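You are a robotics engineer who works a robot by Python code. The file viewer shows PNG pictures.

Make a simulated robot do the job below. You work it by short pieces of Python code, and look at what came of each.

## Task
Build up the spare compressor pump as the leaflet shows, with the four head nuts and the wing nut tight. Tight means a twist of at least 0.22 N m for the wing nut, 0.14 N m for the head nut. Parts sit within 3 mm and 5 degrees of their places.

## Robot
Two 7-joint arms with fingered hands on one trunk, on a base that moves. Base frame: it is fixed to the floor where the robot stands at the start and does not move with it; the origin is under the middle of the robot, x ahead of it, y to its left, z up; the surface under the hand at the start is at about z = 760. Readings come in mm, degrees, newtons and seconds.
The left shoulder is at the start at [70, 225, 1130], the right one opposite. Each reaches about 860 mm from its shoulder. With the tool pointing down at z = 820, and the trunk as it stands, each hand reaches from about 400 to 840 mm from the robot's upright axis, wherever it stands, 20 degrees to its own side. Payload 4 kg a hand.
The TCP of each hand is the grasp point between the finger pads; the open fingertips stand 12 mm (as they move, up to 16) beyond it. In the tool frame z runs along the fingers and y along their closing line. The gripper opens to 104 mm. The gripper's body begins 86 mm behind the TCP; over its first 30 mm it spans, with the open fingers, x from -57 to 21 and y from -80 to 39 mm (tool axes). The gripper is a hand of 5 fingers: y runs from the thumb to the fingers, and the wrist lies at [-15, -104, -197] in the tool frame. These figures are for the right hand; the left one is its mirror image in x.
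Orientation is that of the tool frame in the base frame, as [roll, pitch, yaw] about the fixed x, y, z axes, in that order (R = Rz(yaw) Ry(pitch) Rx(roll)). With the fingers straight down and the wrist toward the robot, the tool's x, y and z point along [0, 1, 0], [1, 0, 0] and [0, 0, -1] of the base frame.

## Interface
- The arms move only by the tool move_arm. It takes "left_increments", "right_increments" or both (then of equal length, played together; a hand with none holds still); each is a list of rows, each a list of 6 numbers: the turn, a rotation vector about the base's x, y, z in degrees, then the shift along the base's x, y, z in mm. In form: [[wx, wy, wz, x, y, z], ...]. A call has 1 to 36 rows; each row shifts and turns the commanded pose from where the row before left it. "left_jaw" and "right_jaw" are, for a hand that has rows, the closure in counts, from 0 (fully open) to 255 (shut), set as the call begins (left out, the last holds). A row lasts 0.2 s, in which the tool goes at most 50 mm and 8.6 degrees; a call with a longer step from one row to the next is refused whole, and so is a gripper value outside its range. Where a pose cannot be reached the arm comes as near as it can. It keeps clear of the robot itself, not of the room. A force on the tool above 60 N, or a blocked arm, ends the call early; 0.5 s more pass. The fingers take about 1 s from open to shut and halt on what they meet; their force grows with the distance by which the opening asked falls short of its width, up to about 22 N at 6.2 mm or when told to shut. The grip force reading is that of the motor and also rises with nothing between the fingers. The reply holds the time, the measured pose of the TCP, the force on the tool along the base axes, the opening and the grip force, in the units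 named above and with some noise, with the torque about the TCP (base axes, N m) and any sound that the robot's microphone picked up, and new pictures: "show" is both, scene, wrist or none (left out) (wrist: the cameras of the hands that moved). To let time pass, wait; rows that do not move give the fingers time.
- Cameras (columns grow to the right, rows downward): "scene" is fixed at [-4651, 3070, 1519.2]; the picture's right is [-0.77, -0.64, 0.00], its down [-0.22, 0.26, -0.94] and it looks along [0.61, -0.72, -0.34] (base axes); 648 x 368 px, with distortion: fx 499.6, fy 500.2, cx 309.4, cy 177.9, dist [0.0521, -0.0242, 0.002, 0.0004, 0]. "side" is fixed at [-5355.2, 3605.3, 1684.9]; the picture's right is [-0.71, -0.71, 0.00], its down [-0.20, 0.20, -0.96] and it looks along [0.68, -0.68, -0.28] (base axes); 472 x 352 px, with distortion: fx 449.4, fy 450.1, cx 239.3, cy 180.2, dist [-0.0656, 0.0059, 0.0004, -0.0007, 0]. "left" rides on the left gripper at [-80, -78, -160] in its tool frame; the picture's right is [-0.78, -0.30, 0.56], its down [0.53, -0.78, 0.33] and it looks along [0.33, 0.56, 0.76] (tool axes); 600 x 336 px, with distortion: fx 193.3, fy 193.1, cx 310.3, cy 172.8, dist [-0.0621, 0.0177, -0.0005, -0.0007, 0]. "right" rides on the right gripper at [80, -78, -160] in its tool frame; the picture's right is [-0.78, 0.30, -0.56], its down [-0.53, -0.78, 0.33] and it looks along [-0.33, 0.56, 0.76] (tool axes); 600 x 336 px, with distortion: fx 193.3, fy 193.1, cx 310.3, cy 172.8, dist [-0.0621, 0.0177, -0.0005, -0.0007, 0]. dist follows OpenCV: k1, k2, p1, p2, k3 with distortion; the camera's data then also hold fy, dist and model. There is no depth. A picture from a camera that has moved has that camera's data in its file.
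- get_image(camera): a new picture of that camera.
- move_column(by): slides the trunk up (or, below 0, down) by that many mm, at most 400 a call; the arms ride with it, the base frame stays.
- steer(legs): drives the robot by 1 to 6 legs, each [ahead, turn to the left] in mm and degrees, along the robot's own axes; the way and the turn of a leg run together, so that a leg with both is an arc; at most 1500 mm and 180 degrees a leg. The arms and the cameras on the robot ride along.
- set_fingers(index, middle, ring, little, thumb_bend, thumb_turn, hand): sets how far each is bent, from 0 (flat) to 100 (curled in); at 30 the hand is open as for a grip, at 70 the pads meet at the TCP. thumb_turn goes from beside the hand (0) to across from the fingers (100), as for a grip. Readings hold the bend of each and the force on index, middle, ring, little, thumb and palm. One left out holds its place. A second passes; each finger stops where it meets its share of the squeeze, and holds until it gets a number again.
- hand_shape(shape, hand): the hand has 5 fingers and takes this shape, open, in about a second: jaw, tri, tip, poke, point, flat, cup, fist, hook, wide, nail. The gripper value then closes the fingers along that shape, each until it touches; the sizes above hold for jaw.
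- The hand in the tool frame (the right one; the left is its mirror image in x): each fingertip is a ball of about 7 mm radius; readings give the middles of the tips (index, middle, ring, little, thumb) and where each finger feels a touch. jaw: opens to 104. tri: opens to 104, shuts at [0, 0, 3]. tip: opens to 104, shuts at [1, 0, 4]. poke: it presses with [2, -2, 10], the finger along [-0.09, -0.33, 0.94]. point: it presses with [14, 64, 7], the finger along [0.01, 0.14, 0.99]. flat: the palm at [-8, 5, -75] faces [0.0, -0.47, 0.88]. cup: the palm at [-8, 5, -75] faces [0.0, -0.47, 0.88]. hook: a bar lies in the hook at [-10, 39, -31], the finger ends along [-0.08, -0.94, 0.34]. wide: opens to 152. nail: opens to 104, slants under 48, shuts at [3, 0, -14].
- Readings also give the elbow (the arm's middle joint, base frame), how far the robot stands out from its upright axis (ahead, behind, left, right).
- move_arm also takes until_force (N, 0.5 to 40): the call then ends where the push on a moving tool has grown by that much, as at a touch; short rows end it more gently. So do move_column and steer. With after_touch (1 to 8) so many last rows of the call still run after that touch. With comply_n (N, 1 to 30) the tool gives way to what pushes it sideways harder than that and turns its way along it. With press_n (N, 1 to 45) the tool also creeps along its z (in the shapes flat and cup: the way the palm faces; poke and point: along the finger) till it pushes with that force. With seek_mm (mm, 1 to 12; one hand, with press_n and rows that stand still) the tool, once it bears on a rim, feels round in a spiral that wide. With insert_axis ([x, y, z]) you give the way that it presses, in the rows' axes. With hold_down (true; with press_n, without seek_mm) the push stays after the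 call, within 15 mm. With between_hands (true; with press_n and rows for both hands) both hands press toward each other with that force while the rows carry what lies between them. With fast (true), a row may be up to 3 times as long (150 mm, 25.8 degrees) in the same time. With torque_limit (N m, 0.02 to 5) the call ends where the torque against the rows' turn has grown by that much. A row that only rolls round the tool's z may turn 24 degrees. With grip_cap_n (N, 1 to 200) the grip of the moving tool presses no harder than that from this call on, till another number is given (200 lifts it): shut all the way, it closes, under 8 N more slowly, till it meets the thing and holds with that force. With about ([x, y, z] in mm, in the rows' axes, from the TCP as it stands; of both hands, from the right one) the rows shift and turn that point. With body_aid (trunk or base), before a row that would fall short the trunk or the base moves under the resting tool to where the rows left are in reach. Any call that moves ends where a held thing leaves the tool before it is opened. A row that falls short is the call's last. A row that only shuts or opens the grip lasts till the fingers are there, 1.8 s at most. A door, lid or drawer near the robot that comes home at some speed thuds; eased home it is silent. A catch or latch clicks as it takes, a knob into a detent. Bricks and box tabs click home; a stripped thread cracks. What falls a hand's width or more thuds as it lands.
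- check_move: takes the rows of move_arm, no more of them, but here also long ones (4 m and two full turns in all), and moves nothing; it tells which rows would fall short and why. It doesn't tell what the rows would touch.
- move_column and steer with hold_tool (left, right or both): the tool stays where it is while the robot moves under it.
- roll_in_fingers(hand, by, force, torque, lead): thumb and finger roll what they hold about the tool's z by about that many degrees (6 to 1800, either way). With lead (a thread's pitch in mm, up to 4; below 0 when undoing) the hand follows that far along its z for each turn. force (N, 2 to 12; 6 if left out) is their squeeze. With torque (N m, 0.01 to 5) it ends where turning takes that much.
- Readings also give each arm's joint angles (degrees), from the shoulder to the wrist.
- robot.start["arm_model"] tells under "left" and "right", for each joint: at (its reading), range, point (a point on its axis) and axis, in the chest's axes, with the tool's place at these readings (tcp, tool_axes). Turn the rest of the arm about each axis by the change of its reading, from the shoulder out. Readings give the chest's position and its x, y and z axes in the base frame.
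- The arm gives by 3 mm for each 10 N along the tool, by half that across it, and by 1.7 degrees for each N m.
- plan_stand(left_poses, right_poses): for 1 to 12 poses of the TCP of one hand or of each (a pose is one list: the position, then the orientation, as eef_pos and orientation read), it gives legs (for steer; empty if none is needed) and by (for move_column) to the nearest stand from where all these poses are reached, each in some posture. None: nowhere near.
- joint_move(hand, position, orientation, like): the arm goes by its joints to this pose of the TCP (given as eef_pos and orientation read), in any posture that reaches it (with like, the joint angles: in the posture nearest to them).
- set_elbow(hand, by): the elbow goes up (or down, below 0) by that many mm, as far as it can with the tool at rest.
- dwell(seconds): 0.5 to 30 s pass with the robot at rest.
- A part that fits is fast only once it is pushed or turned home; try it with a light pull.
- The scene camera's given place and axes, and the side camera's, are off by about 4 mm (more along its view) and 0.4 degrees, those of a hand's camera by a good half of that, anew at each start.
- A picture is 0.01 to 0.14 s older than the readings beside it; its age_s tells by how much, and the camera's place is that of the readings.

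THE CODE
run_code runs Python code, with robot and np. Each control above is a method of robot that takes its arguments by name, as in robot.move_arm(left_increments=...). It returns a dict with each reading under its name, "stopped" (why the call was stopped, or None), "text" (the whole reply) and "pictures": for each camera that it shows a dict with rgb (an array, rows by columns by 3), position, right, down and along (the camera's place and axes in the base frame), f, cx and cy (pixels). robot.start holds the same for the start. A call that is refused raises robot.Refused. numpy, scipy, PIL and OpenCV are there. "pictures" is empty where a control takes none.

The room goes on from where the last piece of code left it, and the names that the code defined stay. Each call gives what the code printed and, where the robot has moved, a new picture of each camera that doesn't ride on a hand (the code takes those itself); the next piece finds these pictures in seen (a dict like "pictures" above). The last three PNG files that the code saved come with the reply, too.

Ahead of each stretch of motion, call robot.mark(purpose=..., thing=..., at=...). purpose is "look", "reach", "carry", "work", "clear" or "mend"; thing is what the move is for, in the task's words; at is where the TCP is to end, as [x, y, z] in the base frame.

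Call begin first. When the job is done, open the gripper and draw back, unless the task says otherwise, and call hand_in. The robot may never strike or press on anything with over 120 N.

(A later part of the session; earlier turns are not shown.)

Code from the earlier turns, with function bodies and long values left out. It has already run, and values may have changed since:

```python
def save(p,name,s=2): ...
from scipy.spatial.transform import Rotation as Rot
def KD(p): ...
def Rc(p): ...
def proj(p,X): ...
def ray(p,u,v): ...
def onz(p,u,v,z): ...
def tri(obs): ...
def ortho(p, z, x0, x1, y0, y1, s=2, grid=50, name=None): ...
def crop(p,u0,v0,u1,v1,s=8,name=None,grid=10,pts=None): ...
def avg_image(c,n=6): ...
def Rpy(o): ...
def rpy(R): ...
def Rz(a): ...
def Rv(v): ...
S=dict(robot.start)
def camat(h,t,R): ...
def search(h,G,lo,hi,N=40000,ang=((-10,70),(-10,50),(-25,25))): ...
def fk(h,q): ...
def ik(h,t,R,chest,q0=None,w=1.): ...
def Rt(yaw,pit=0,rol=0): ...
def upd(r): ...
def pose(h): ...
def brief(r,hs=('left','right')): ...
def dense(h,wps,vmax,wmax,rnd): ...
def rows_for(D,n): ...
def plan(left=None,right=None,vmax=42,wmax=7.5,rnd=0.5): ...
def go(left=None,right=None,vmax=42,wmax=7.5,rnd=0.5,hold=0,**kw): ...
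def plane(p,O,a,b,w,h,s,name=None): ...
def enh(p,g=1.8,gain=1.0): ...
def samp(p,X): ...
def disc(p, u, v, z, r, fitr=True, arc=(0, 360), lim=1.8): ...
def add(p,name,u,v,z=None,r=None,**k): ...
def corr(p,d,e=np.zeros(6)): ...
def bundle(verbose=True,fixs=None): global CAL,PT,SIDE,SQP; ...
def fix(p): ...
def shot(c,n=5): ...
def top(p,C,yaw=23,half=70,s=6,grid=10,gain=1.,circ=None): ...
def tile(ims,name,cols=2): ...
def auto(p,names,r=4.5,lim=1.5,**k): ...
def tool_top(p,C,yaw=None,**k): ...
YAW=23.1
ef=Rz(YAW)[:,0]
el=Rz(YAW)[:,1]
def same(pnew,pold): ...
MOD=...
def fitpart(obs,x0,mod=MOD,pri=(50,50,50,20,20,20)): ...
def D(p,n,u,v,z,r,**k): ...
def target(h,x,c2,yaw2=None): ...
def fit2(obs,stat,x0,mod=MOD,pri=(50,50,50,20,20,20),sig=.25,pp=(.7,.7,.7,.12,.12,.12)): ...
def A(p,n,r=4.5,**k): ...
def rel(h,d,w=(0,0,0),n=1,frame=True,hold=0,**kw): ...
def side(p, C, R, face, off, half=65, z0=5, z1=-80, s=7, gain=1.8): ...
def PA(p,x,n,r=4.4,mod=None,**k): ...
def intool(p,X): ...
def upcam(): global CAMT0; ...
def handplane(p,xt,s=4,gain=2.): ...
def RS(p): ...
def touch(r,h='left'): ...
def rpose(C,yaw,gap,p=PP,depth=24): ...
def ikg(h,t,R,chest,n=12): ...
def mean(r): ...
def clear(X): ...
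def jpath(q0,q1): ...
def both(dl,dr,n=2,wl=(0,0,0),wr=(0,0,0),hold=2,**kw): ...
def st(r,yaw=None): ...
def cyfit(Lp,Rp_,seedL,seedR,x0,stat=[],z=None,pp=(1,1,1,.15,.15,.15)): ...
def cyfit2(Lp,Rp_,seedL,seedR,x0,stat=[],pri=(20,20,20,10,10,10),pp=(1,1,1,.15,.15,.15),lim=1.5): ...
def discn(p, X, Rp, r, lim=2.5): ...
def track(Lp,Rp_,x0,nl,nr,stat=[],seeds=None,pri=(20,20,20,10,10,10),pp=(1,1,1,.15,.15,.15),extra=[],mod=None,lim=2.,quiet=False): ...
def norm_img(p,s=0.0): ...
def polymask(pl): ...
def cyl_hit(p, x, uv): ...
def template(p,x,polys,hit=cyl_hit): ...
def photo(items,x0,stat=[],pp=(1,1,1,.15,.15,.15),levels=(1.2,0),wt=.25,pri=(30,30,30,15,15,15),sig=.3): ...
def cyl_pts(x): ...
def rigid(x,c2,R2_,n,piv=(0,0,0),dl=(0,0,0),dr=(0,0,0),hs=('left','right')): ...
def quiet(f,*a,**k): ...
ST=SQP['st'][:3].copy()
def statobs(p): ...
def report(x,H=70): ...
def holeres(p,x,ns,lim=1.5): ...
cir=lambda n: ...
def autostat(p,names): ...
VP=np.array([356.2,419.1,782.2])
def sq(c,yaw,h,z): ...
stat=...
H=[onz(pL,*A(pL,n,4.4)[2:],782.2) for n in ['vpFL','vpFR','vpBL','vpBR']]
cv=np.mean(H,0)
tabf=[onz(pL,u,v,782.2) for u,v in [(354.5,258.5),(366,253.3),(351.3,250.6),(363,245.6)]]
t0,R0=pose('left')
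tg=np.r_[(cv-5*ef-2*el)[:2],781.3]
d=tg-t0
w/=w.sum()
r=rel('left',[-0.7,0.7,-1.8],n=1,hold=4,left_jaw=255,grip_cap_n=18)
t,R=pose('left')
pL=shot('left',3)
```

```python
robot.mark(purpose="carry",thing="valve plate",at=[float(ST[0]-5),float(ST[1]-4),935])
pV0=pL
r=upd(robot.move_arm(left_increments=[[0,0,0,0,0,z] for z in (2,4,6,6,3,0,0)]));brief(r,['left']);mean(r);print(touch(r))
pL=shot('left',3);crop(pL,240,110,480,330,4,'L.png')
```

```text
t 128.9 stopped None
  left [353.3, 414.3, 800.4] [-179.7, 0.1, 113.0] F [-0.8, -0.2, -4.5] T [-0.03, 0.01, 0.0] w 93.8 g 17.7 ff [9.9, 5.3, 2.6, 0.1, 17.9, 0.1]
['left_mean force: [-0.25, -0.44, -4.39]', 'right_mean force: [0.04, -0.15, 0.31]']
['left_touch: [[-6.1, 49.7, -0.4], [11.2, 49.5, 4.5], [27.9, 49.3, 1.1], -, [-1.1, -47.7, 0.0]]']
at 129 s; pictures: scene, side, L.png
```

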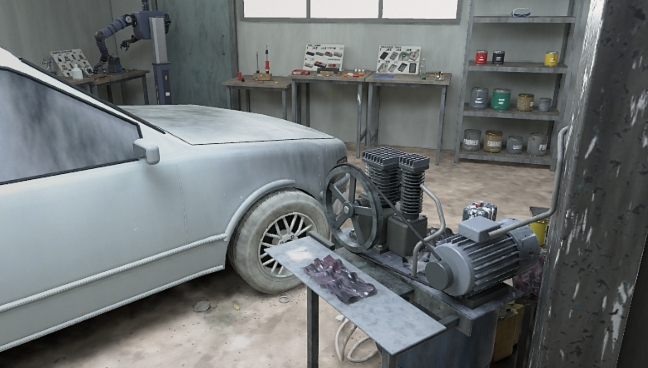

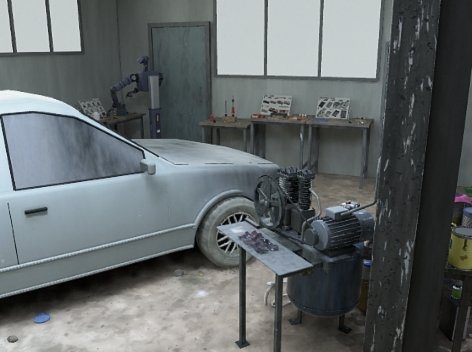

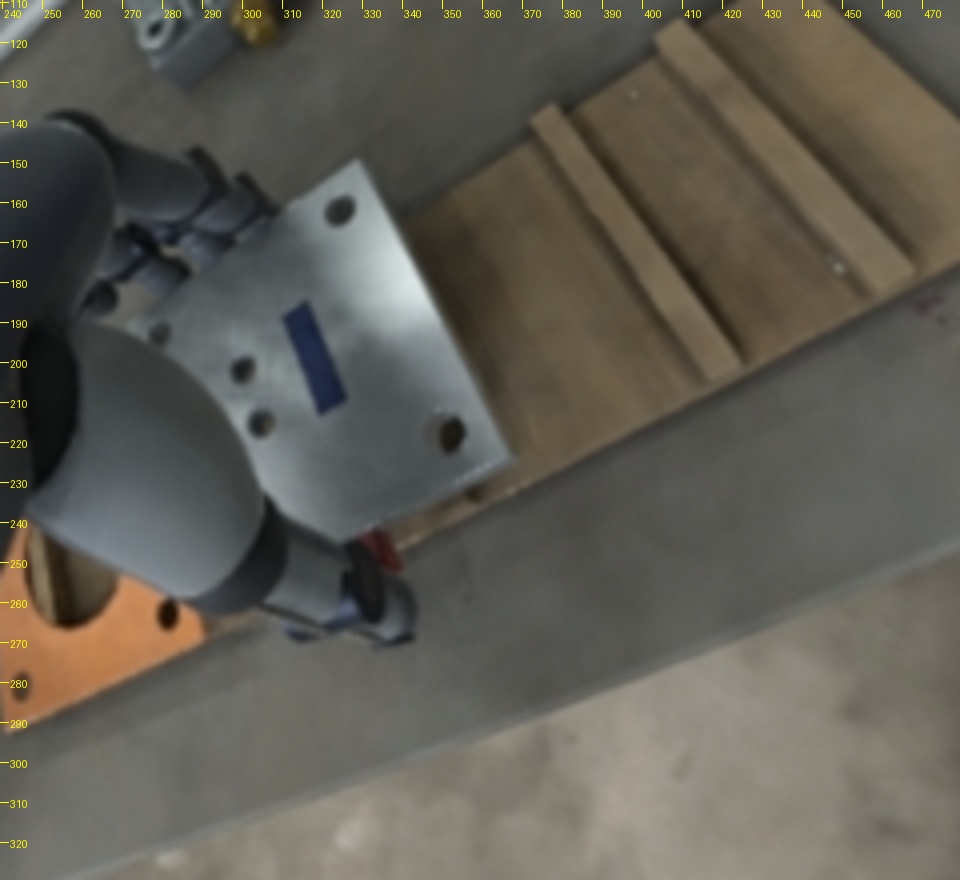

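```python
t,R=pose('left')
Ht=[]
for n,(u,v) in dict(BR=(324,162),FR=(352.2,218),BL=(279.2,192.5)).items():
    z=t[2]+2.0
    a_,b_,_=disc(pL,u,v,z,4.5,fitr=False);X=onz(pL,a_,b_,z);Ht.append(R.T@(X-t));print(n,a_,b_,Ht[-1])
ct=(Ht[1]+Ht[2])/2;print(ct,np.linalg.norm(Ht[0]-Ht[1]),np.linalg.norm(Ht[0]-Ht[2]))
R1=Rt(23.0);hv=np.r_[ST[:2],0]-R1@ct;hv[2]=992
r=go([(t+[0,0,40],R1),(np.array([430,300,990]),R1),(hv+[-60,50,32],R1),(hv+[0,0,22],R1),(hv,R1)],vmax=36,rnd=0.6,hold=1)
pL=shot('left',5);pR=shot('right',5);crop(enh(pL,1.3),240,110,440,290,5,'L.png');crop(enh(pR,1.3),30,60,250,240,5,'R.png')
```

```text
BR 324.56349796026336 162.30247419671198 [-29.5  37.1  -2.1]
FR 350.9116957438109 217.6422620243168 [-30.4 -28.   -1.8]
BL 279.4427651519082 193.65583143408676 [36.4 36.9 -2.3]
[ 3.   4.4 -2. ] 65.14225635368291 65.95959566369825
t 133.5 stopped None
  left [604.6, 98.5, 992.6] [179.6, 0.0, 113.0] F [-0.5, 0.1, -4.7] T [0.01, 0.03, -0.02] w 93.4 g 17.5 ff [9.0, 5.7, 2.6, 0.0, 17.0, 0.0]
at 134 s; pictures: scene, side, L.png, R.png
```

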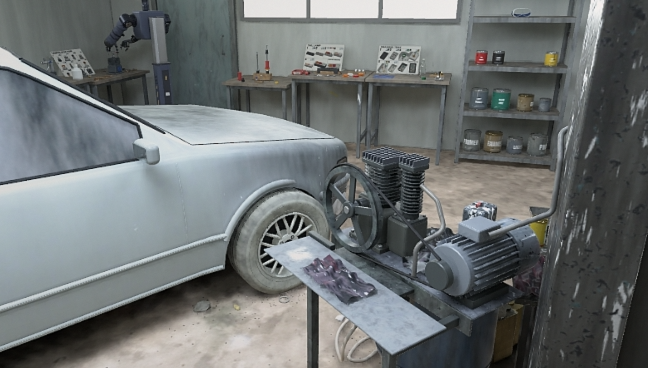

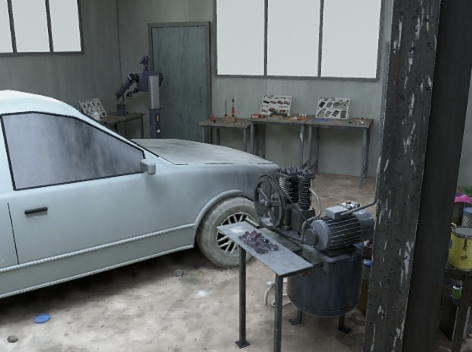

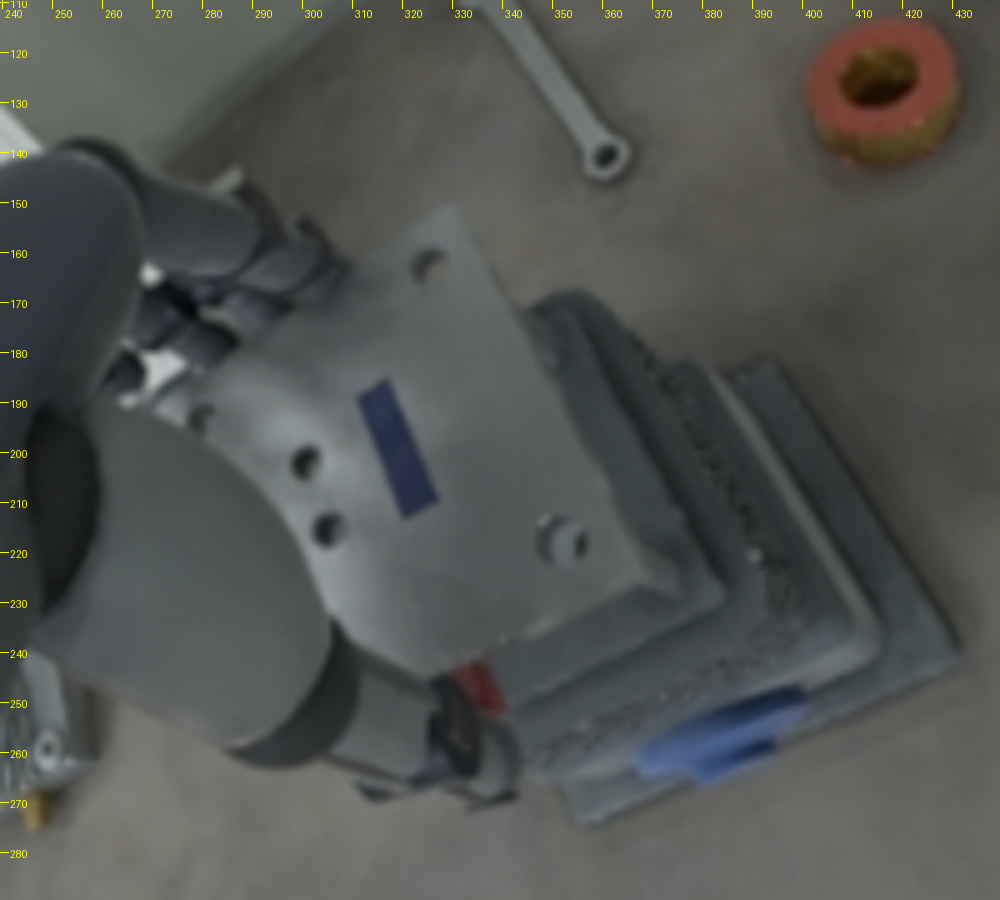

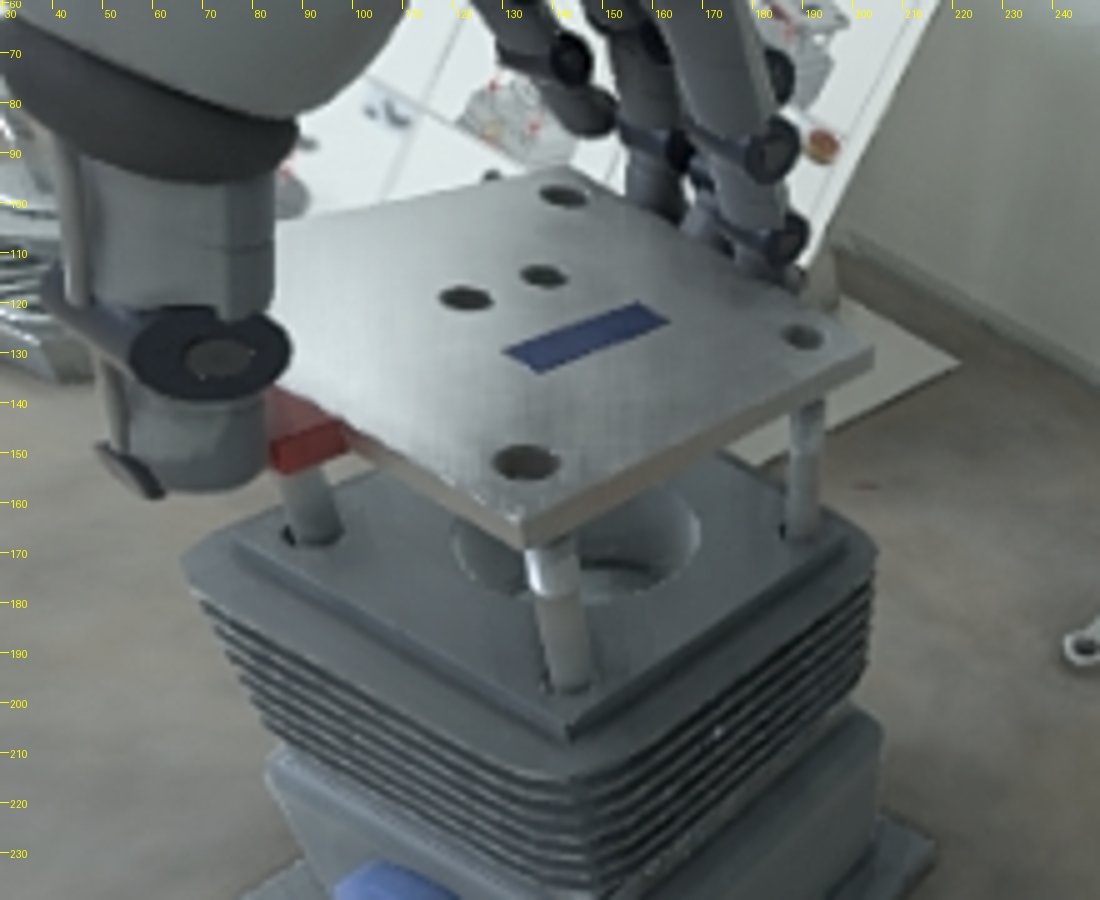

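```python
pR0=stat[0][0]
PT['cyTop']=onz(pR0,146.13,166.13,930.5)
x0=np.array([ST[0],ST[1],994.6,0,0,0])
ob=[D(pR,'FR',134.6,152,994.6,4.6),D(pR,'BR',190,126.7,994.6,4.6),D(pR,'BL',142.3,98.4,994.6,4.6),(pR,'cFR',134.3,163.6),(pR,'cBR',204.0,129.0),
    D(pL,'FR',352,218,994.6,4.6,fitr=False),D(pL,'BR',325,162.5,994.6,4.6,fitr=False),D(pL,'BL',279.3,193.3,994.6,4.6,fitr=False)]
stat=autostat(pR,['nut1','nut2','nut3','filt','ring'])+[D(pR,'cyTop',145,166.5,930.5,23.8,fitr=False,arc=(150,390))]+autostat(pL,['nut1','nut2','nut3','nut4','lid','filt','ring','hdFR'])
x=fit2(ob,stat,x0)
t,R=pose('left');print('tcp',t,'plate in tool',R.T@(x[:3]-t))
cen=[x[:3]+Rz(YAW)@Rv(x[3:])@MOD[n] for n in ['FR','BR','BL','FL','cFR','cBR']]
tile([crop(enh(pR,1.3),110,85,220,205,6,pts=cen+[PT[n] for n in ['stFR','stBR','stBL']]+sq(ST,23.09,33,970)+sq(ST,23.09,33,950)),crop(enh(pL,1.3),270,140,380,250,6,pts=cen+[PT[n] for n in ['stFR','stBR','stBL']])],'a.png')
```

```text
FR 134.78 152.08 4.73
BR 190.21 127.1 4.38
BL 142.15 98.84 4.51
FR 351.84 218.03 4.6
BR 325.29 162.68 4.6
BL 279.61 193.15 4.6
cyTop 145.1 166.28 23.8
pose [608.32 103.29 994.05   2.43  -0.4    0.97] sd [0.29 0.55 0.56 0.3  0.32 0.15] 
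cams [ 0.14  0.03  0.2   0.01 -0.07  0.05 -1.04  0.46 -0.2  -0.11 -0.08 -0.07]
rFR(0.3,-0.2) rBR(-0.1,0.2) rBL(0.0,0.1) rcFR(-0.6,0.3) rcBR(0.6,-0.2) lFR(-0.1,-0.3) lBR(0.1,0.1) lBL(-0.2,0.4) rnut1(-0.1,0.0) rnut2(0.1,0.1) rnut3(0.1,-0.2) rfilt(-0.2,0.1) rring(-0.3,-0.0) rcyTop(0.0,-0.1) lnut1(0.0,-0.0) lnut2(0.2,0.1) lnut3(0.1,-0.1) lnut4(-0.0,0.2) llid(-0.1,-0.0) lfilt(-0.2,0.0) lring(-0.1,-0.0) lhdFR(0.1,-0.1)
rel to studs (f,l,z) [-1.69  0.26 15.61] yaw err 0.99
tcp [604.6  98.5 992.6] plate in tool [ 3.   5.3 -1.4]
at 134 s; pictures: a.png
```

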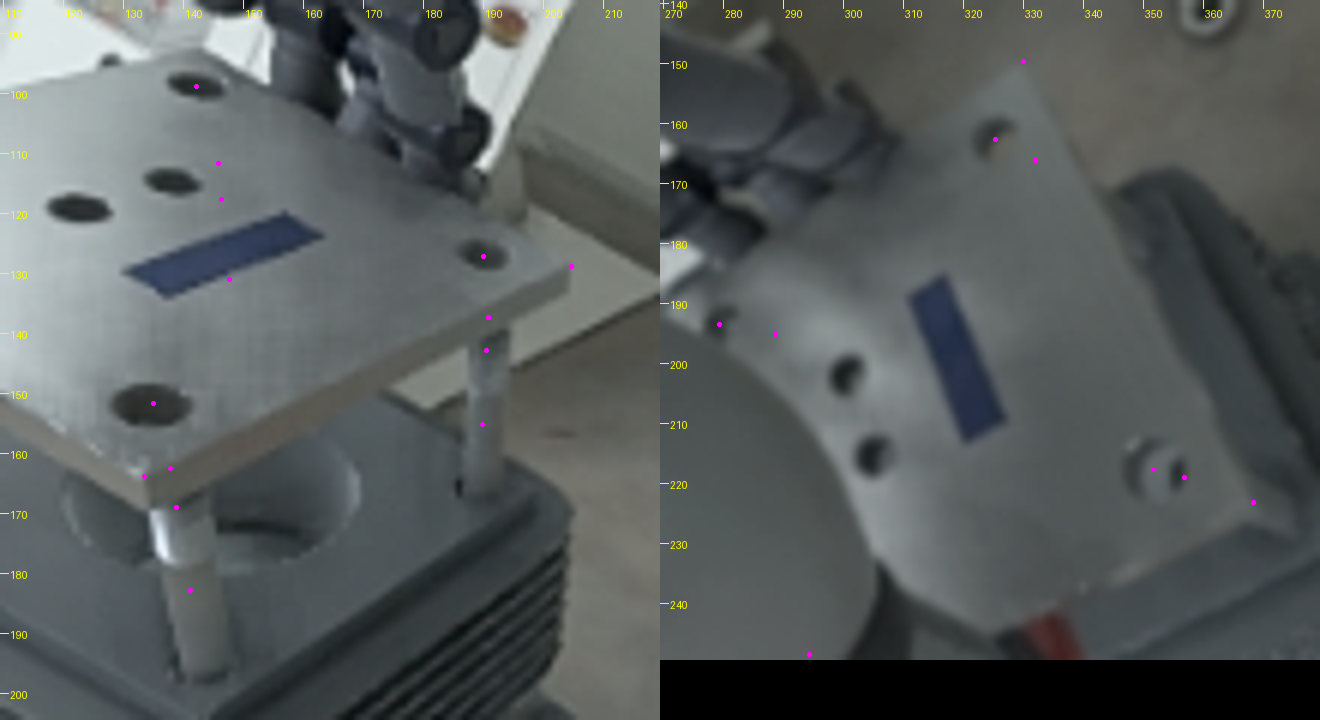

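```python
import cv2
def gray(p): return np.asarray(p['rgb']).astype(np.float32).mean(2)
def reg(p0,p1,box,mode=cv2.MOTION_TRANSLATION):
    u0,v0,u1,v1=box
    a=gray(p0)[v0:v1,u0:u1];b=gray(p1)
    M=np.array([[1,0,u0],[0,1,v0]],np.float32)
    cc,M=cv2.findTransformECC(a,b,M,mode,(3,100,1e-6),None,1)
    return cc,M,(lambda u,v: M@np.array([u-u0,v-v0,1.]))
for box in [(75,172,210,250),(125,170,160,210),(180,142,210,200),(70,160,110,200)]:
    cc,M,f=reg(pR0,pR,box);print(box,round(cc,3),M[:,2]-box[:2])
cc,M,fT=reg(pR0,pR,(70,170,215,285),cv2.MOTION_EUCLIDEAN);print(cc,M)
TIP0={'stFR':(139.45,162.56),'stFL':(81.12,129.36),'stBR':(191.7,137.3)}
def tips(p,box=(70,170,215,285)):
    cc,M,fT=reg(pR0,p,box,cv2.MOTION_EUCLIDEAN);print('reg',round(cc,3))
    return [(p,n,*fT(*q)) for n,q in TIP0.items()]
st2=tips(pR);print([(s[1],np.round(s[2:],2)) for s in st2])
x=fit2(ob,st2*3+autostat(pR,['nut1','nut2','nut3','filt','ring'])+autostat(pL,['nut1','nut2','nut3','nut4','lid','filt','ring','hdFR']),x)
```

```text
(75, 172, 210, 250) 0.944 [-0.7  0.2]
(125, 170, 160, 210) 0.901 [-0.8  0.2]
(180, 142, 210, 200) 0.896 [-0.8  0.3]
(70, 160, 110, 200) 0.943 [-1.1  0. ]
0.9531036520214179 [[  1.    0.   69.3]
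 [ -0.    1.  170.3]]
reg 0.953
[('stFR', array([138.8, 162.8])), ('stFL', array([ 80.4, 129.6])), ('stBR', array([191. , 137.4]))]
pose [607.77 103.08 994.71   2.48  -0.43   1.03] sd [0.22 0.54 0.46 0.31 0.31 0.15] 
cams [ 0.5   0.23 -0.79  0.09 -0.1   0.06 -1.14  0.79 -0.37 -0.08 -0.09 -0.1 ]
rFR(0.3,-0.3) rBR(-0.1,0.2) rBL(0.1,0.1) rcFR(-0.5,0.3) rcBR(0.5,-0.1) lFR(0.0,-0.1) lBR(0.0,0.0) lBL(-0.4,0.5) rstFR(-0.1,0.0) rstFL(-0.1,-0.2) rstBR(0.3,0.2) rstFR(-0.1,0.0) rstFL(-0.1,-0.2) rstBR(0.3,0.2) rstFR(-0.1,0.0) rstFL(-0.1,-0.2) rstBR(0.3,0.2) rnut1(0.0,-0.1) rnut2(0.2,-0.1) rnut3(0.1,-0.4) rfilt(-0.2,0.2) rring(-0.2,0.1) lnut1(0.0,-0.1) lnut2(0.2,0.0) lnut3(0.1,-0.1) lnut4(-0.1,0.2) llid(-0.1,0.0) lfilt(-0.2,0.0) lring(-0.0,-0.0) lhdFR(0.1,-0.2)
rel to studs (f,l,z) [-2.27  0.28 16.26] yaw err 1.04
at 134 s; pictures: none, as the robot has not moved
```

```python
x=fit2([o for o in ob if o[1][0]!='c'],st2*3+autostat(pR,['nut1','nut2','nut3','filt','ring'])+autostat(pL,['nut1','nut2','nut3','nut4','lid','filt','ring','hdFR']),x)
def correct(h,x,dz,k=1.,kr=1.,n=2,hold=2,**kw):
    t,R=pose(h)
    dR=Rz(YAW)@Rv(-kr*np.array([x[3],x[4],x[5]+YAW-SQP['st'][3]]))@Rz(YAW).T
    c2=np.r_[x[:2]+k*(SQP['st'][:2]-x[:2]),x[2]+dz]
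    t2=c2+dR@(t-x[:3]);w=Rot.from_matrix(dR).as_rotvec(degrees=True)
    print('move',(t2-t).round(2),w.round(2))
    return rel(h,t2-t,w,n=n,frame=False,hold=hold,**kw)
r=correct('left',x,-5.5,kr=0.85)
pL=shot('left',5);pR=shot('right',5)
x1=np.array([ST[0],ST[1],x[2]-5.5,0,0,0])
def platefit(pL,pR,x1,rad=4.6,nl=('FR','BR','BL'),nr=('FR','BR','BL'),**k):
    ob=[PA(pR,x1,n,rad,fitr=False,lim=2.5) for n in nr]+[PA(pL,x1,n,rad,fitr=False,lim=2.5) for n in nl]
    return fit2(ob,tips(pR)*3+autostat(pR,['nut1','nut2','nut3','filt','ring'])+autostat(pL,['nut1','nut2','nut3','nut4','lid','filt','ring']),x1,**k)
x=platefit(pL,pR,x1)
def showfit(x):
    cen=[x[:3]+Rz(YAW)@Rv(x[3:])@MOD[n] for n in ['FR','BR','BL','FL','cFR','cBR']]
    tile([crop(enh(pR,1.3),110,85,220,205,6,pts=cen+sq(ST,23.09,33,970)+sq(ST,23.09,33,950)),crop(enh(pL,1.3),270,140,380,250,6,pts=cen+[PT[n] for n in ['stFR','stBR','stBL']])],'a.png')
showfit(x)
```

```text
pose [607.64 102.85 994.74   2.15  -0.95   0.79] sd [0.23 0.56 0.48 0.36 0.4  0.16] 
cams [ 0.45  0.12 -0.67  0.08 -0.11  0.04 -0.93  0.95 -0.49 -0.06 -0.12 -0.11]
rFR(0.0,-0.1) rBR(-0.0,0.0) rBL(0.2,0.1) lFR(0.1,0.1) lBR(0.0,-0.1) lBL(-0.3,0.3) rstFR(-0.1,0.1) rstFL(-0.1,-0.2) rstBR(0.3,0.2) rstFR(-0.1,0.1) rstFL(-0.1,-0.2) rstBR(0.3,0.2) rstFR(-0.1,0.1) rstFL(-0.1,-0.2) rstBR(0.3,0.2) rnut1(0.0,-0.1) rnut2(0.2,-0.1) rnut3(0.1,-0.3) rfilt(-0.2,0.2) rring(-0.2,0.1) lnut1(0.0,-0.1) lnut2(0.2,0.0) lnut3(0.1,-0.2) lnut4(-0.1,0.2) llid(-0.1,0.0) lfilt(-0.2,0.0) lring(-0.0,-0.0) lhdFR(0.1,-0.2)
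rel to studs (f,l,z) [-2.48  0.13 16.29] yaw err 0.81
move [ 2.3  0.8 -5.3] [-2.   0.  -0.7]
t 134.5 stopped None
  left [607.8, 99.5, 987.2] [-179.8, 1.6, 112.5] F [-0.3, 0.3, -4.8] T [0.0, 0.04, 0.01] w 93.4 g 18.3 ff [9.0, 5.7, 2.9, 0.1, 17.3, 0.0]
FR 137.48 154.22 4.6
BR 191.54 130.19 4.6
BL 145.85 103.85 4.6
FR 351.34 218.39 4.6
BR 325.15 162.98 4.6
BL 279.67 192.86 4.6
reg 0.942
pose [610.35 104.48 988.78   0.39  -0.32  -0.06] sd [0.23 0.55 0.49 0.38 0.41 0.17] 
cams [ 0.36  0.12 -0.79  0.09 -0.11  0.03 -0.64  1.54 -1.23 -0.02 -0.   -0.14]
rFR(0.1,-0.1) rBR(0.2,0.0) rBL(0.2,0.1) lFR(-0.0,0.3) lBR(0.0,-0.1) lBL(-0.5,0.5) rstFR(-0.2,0.0) rstFL(-0.1,-0.1) rstBR(0.2,0.2) rstFR(-0.2,0.0) rstFL(-0.1,-0.1) rstBR(0.2,0.2) rstFR(-0.2,0.0) rstFL(-0.1,-0.1) rstBR(0.2,0.2) rnut1(0.0,-0.1) rnut2(0.2,-0.2) rnut3(0.0,-0.3) rfilt(-0.0,0.2) rring(-0.2,0.1) lnut1(0.0,-0.2) lnut2(0.1,-0.1) lnut3(0.1,-0.1) lnut4(-0.2,0.1) llid(0.0,-0.0) lfilt(0.0,0.0) lring(0.2,-0.2)
rel to studs (f,l,z) [ 0.65  0.55 10.34] yaw err -0.05
at 135 s; pictures: scene, side, a.png
```

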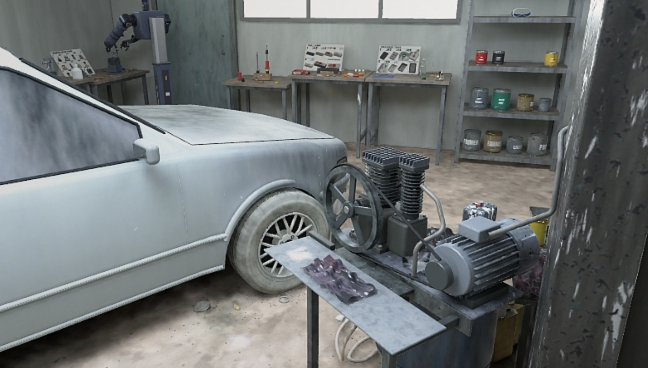

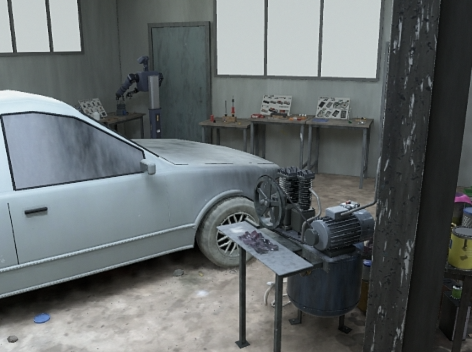

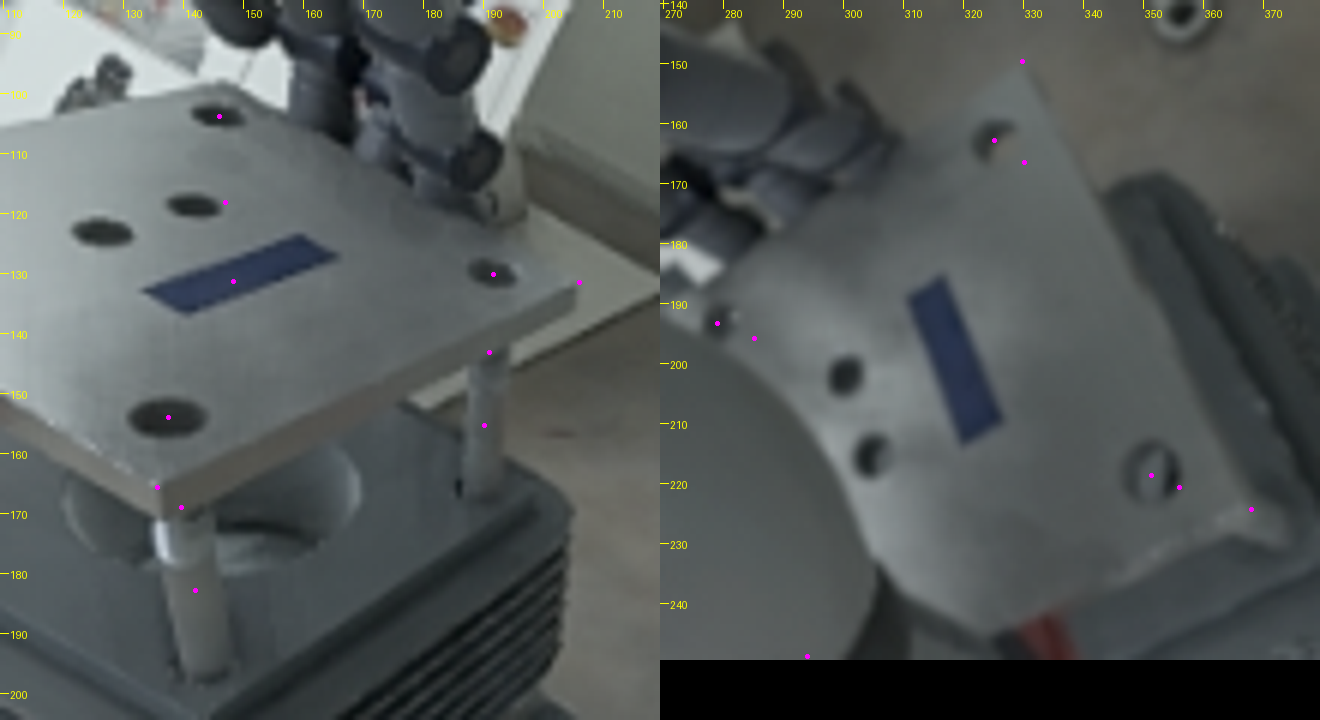

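```python
d0=-0.45*ef-0.35*el
rows=[np.r_[0,0,0,d0[:2],-1.5]]+[np.r_[0,0,0,0,0,-2.5]]*3+[np.r_[0,0,0,0,0,-5]]*8+[np.r_[0,0,0,0,0,-2.5]]*3
r=upd(robot.move_arm(left_increments=[a.round(3).tolist() for a in rows],until_force=3.0));brief(r,['left']);print(touch(r))
pL=shot('left',3);pR=shot('right',3)
tile([crop(enh(pR,1.3),60,85,220,225,5),crop(enh(pL,1.3),250,130,400,270,5)],'a.png')
```

```text
t 137.8 stopped stopped in row 14 (left hand): the force on the tool changed by as much as was asked; the commanded pose now lies on the row's line, as far along as the tool got
  left [607.7, 99.4, 939.1] [-179.7, 1.7, 112.5] F [-0.4, -1.0, -2.6] T [-0.09, 0.04, 0.02] w 93.4 g 18.1 ff [8.6, 5.7, 2.6, 0.1, 16.1, 0.1]
['left_touch: [[-5.5, 48.9, 1.1], [11.2, 49.1, 3.3], [27.0, 49.6, 0.7], -, [-0.1, -49.3, 0.9]]']
at 138 s; pictures: scene, side, a.png
```

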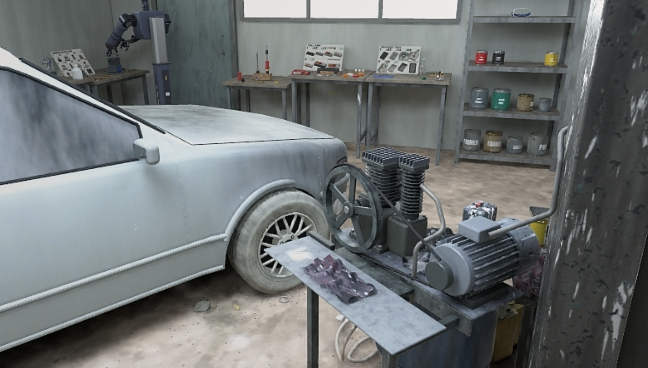

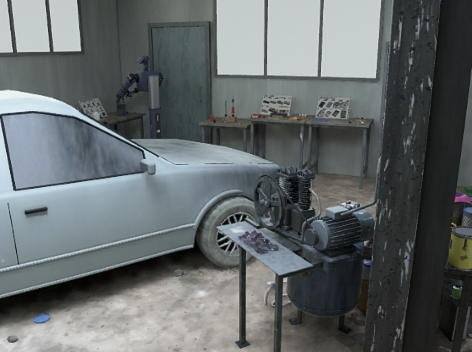

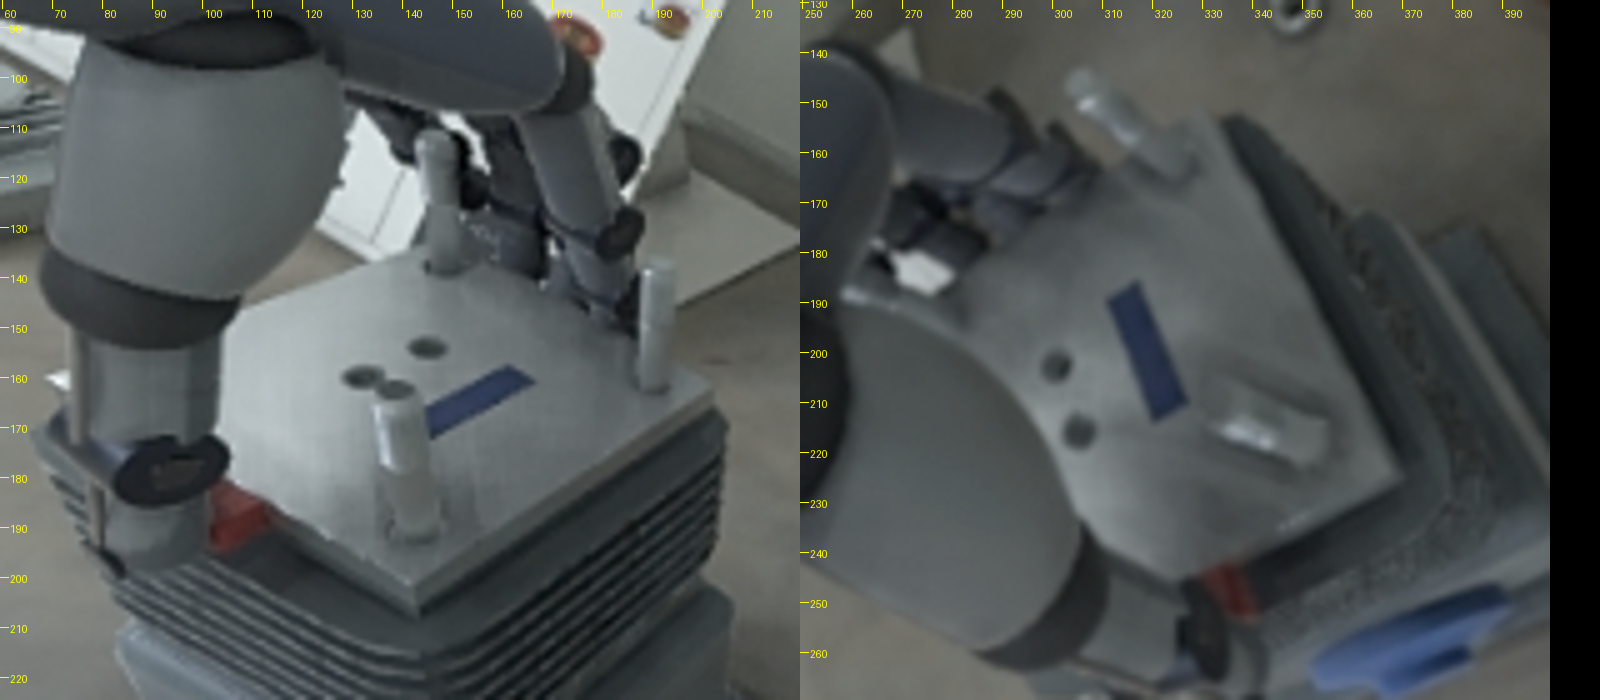

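```python
r=rel('left',[0,0,-2.0],n=1,hold=1);print(touch(r))
robot.mark(purpose="clear",thing="valve plate",at=[607.7,99.4,1000])
r=rel('left',[0,0,0],n=2,left_jaw=72);print(touch(r))
pR=shot('right',3)
crop(enh(pR,1.3),60,85,220,225,6,'a.png')
```

```text
t 138.3 stopped None
  left [608.0, 99.4, 938.8] [-179.7, 1.8, 112.6] F [-0.3, 0.0, -1.0] T [-0.09, 0.03, -0.03] w 93.4 g 18.3 ff [8.8, 5.6, 2.6, 0.0, 16.5, 0.0]
['left_touch: [[-5.9, 49.6, 1.2], [11.0, 48.8, 3.3], [27.0, 49.3, 1.3], -, [-0.3, -48.8, 0.8]]']
t 139.5 stopped None
  left [608.3, 99.2, 935.5] [-179.4, 1.9, 112.5] F [-0.7, 0.2, 0.2] T [0.03, 0.02, 0.01] w 109.6 g 0.0 ff [0.0, 0.0, 0.0, 0.1, 0.1, 0.0]
[]
at 140 s; pictures: scene, side, a.png
```

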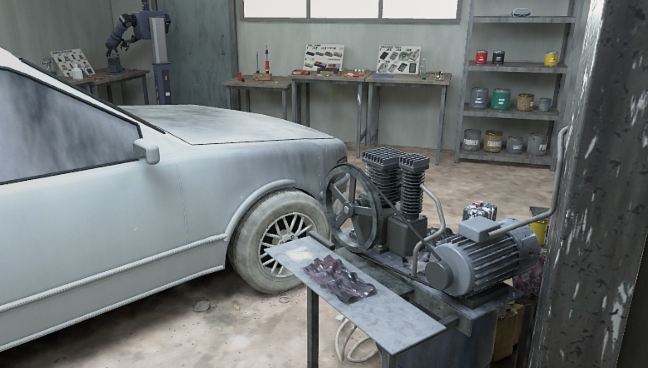

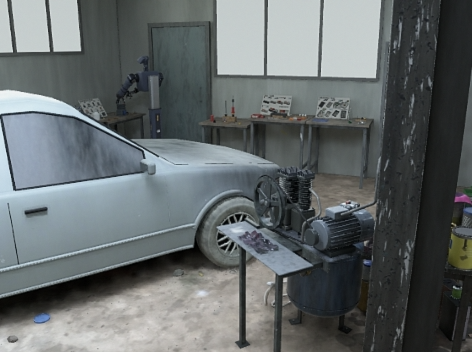

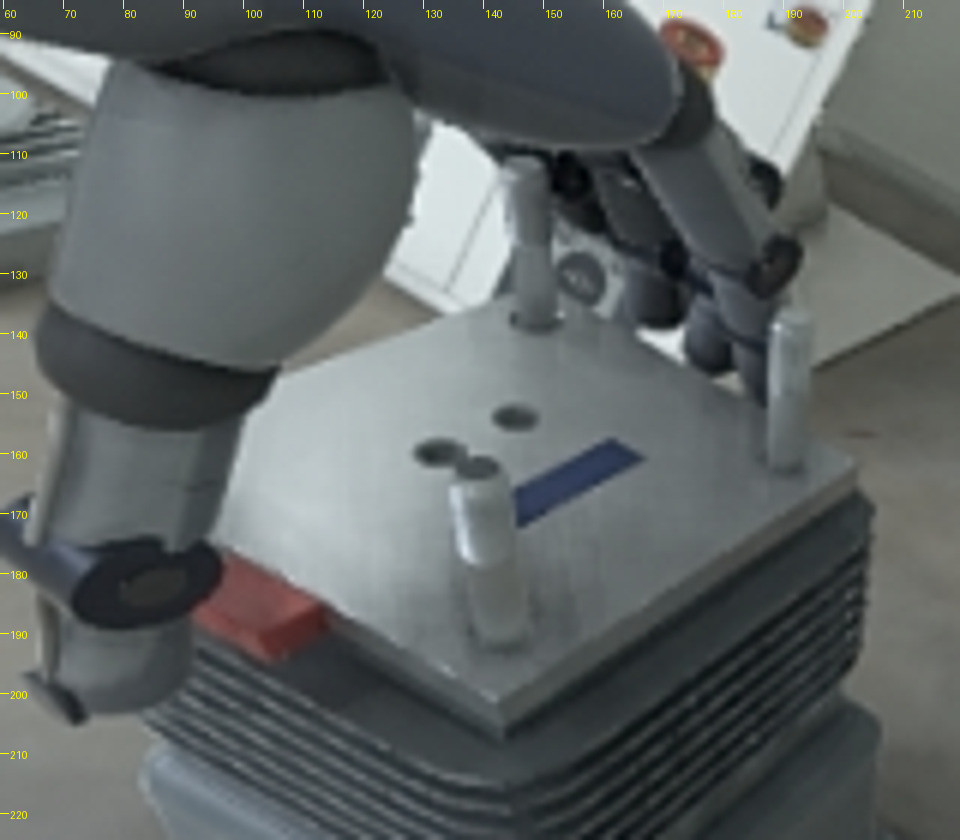

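```python
G2=np.array([313.8,518.35,775.6]);t,R=pose('left')
g=G2-3*el
wl=[(t+[0,0,72],R),(t+[-70,80,80],Rt(23)),(np.r_[g[:2],905]+[35,-45,0],Rt(23)),(np.r_[g[:2],845],Rt(23))]
a=plan(wl+[(np.r_[g[:2],775],Rt(23))],None,rnd=.35);c=robot.check_move(**a);print(c['text'])
if 'every row' in c['text']:
    robot.mark(purpose="reach",thing="orange gasket",at=[float(g[0]),float(g[1]),775.6])
    r=go(wl,None,rnd=.35,left_jaw=78)
    pL=shot('left',5);pR=shot('right',5);save(pL,'L.png')
    crop(pL,260,140,430,300,6,'a.png',pts=[PT[n] for n in ['g2FL','g2FR','g2BL','g2BR']]+sq(G2,23,44,775.6))
    print(r['left_joint angles'],r['left_elbow'])
```

```text
every row is in reach
left fingertips at the last pose, as now bent (base frame): [[373.0, 534.0, 775.0], [367.0, 551.0, 774.0], [361.0, 566.0, 777.0], [352.0, 579.0, 796.0], [257.0, 492.0, 775.0]]
t 143.8 stopped None
  left [315.1, 515.2, 845.8] [179.8, -0.1, 113.0] F [-0.7, -0.1, 0.4] T [0.02, -0.03, 0.03] w 105.2 g 0.0 ff [0.0, 0.0, 0.0, 0.1, 0.0, 0.0]
[-20.4, 90.3, -43.5, 106.5, -16.3, -31.1, 125.0] [77.0, 555.2, 1314.0]
at 144 s; pictures: scene, side, L.png, a.png
```

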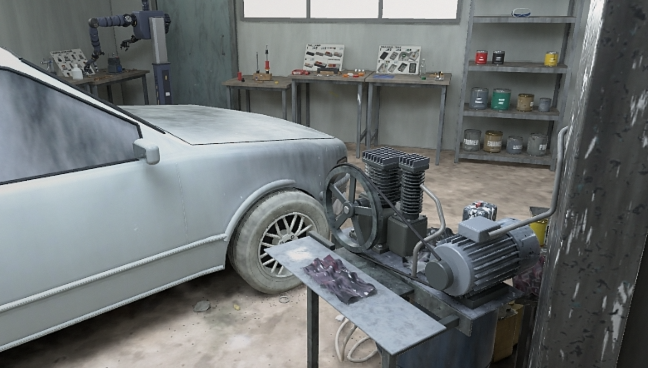

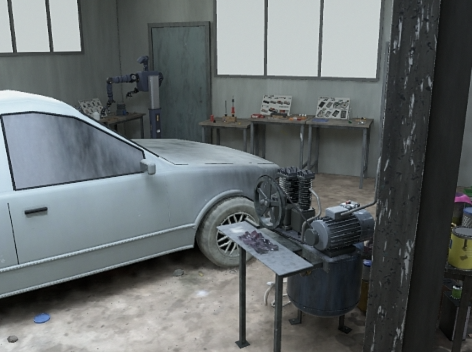

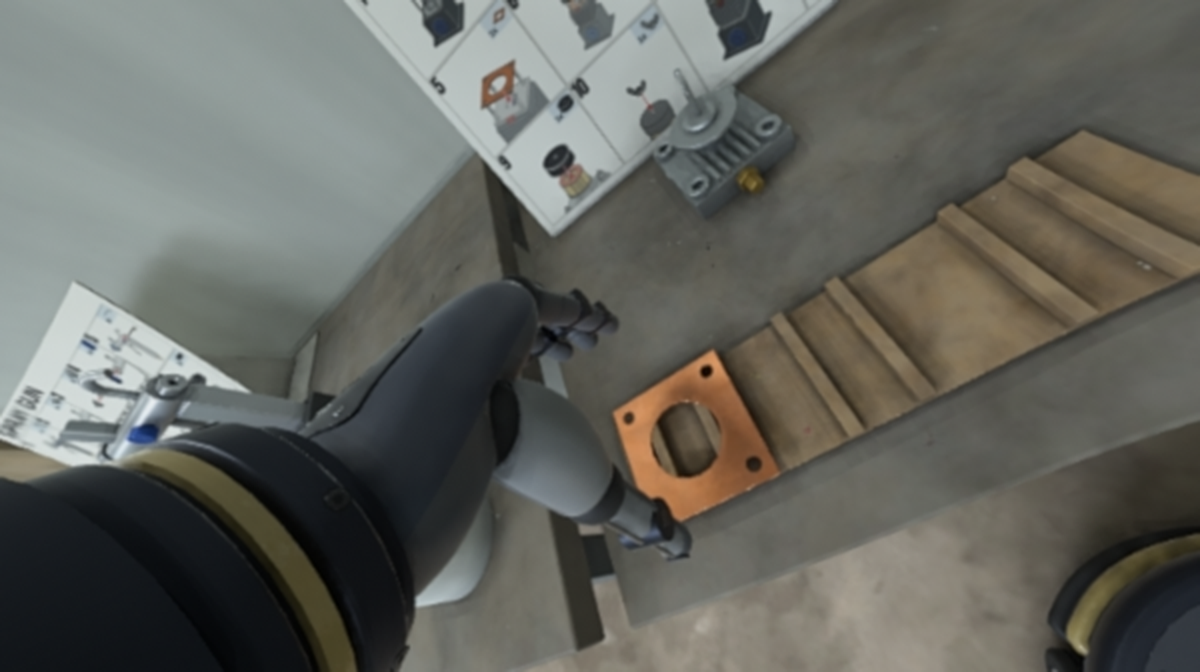

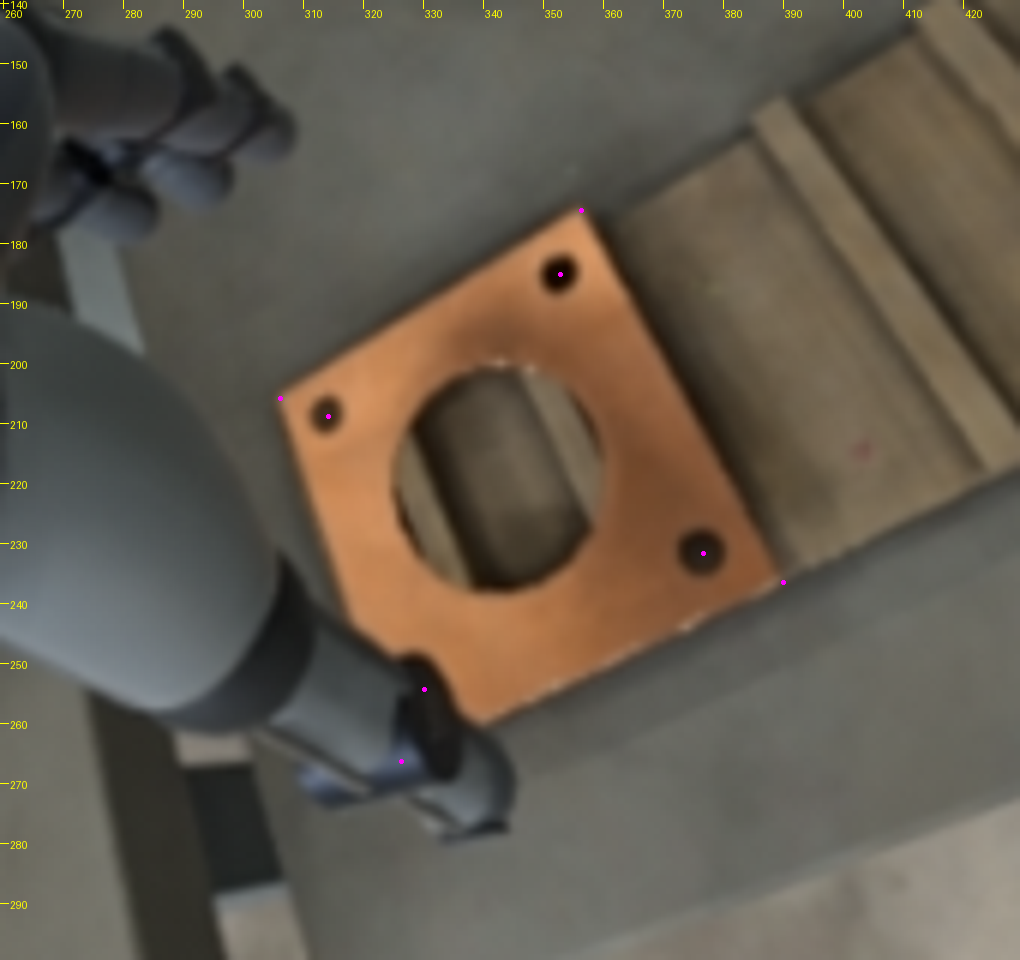

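```python
pG=pL
H=[onz(pL,*A(pL,n,4.4)[2:],775.6) for n in ['g2FR','g2BL']]
cg=np.mean(H,0);print(cg-G2)
t0,R0=pose('left')
tg=np.r_[(cg-3*el)[:2],776.2];d=tg-t0
w=np.array([8,16,18,14,8,4,1.5]);w/=w.sum()
r=upd(robot.move_arm(left_increments=[np.r_[0,0,0,d*k].round(3).tolist() for k in w]+[[0]*6]));brief(r,['left'])
t,R=pose('left');print([(Rz(YAW).T@(t+R@np.array(f)-cg)).round(1) for f in r['left_fingertips']])
pL=shot('left',3)
o=[A(pL,n,4.4) for n in ['g2FR','g2BR','g2BL']]
x=fit2([(pL,n[2:],u,v) for _,n,u,v in o],[],[*cg,0,0,-.1],pri=(10,10,10,.05,.05,.3),pp=(.001,)*6)
print('in tool',R.T@(x[:3]-t))
crop(pL,240,110,480,330,4,'L.png')
```

```text
g2FR 376.43 231.58 4.42
g2BL 313.93 208.62 4.42
[0.3 0.4 0. ]
t 145.5 stopped None
  left [315.1, 518.2, 775.7] [179.9, -0.1, 113.0] F [-0.1, 0.5, -0.8] T [0.03, 0.0, 0.03] w 105.2 g 0.1 ff [0.0, 0.0, 0.0, 0.0, 0.1, 0.0]
[array([59.3, -7.3, -2.4]), array([60.3, 11. , -3.4]), array([60.4, 27.4, -0.1]), array([58.6, 41.4, 20.2]), array([-59.1,  -1.2,  -1. ])]
g2FR 354.5 224.3 4.6
g2BR 328.35 166.32 4.26
g2BL 282.32 196.07 2.38
pose [314.27 516.66 775.47   0.01  -0.    -0.54] sd [0.25 0.39 0.67 0.05 0.05 0.19] 
cams [-0.  0.  0. -0.  0. -0.]
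lFR(-0.0,-0.1) lBR(-0.0,-0.2) lBL(0.1,0.6)
rel to studs (f,l,z) [-109.97  495.85 -202.97] yaw err -0.52
in tool [-1.1 -1.4  0.2]
at 146 s; pictures: scene, side, L.png
```

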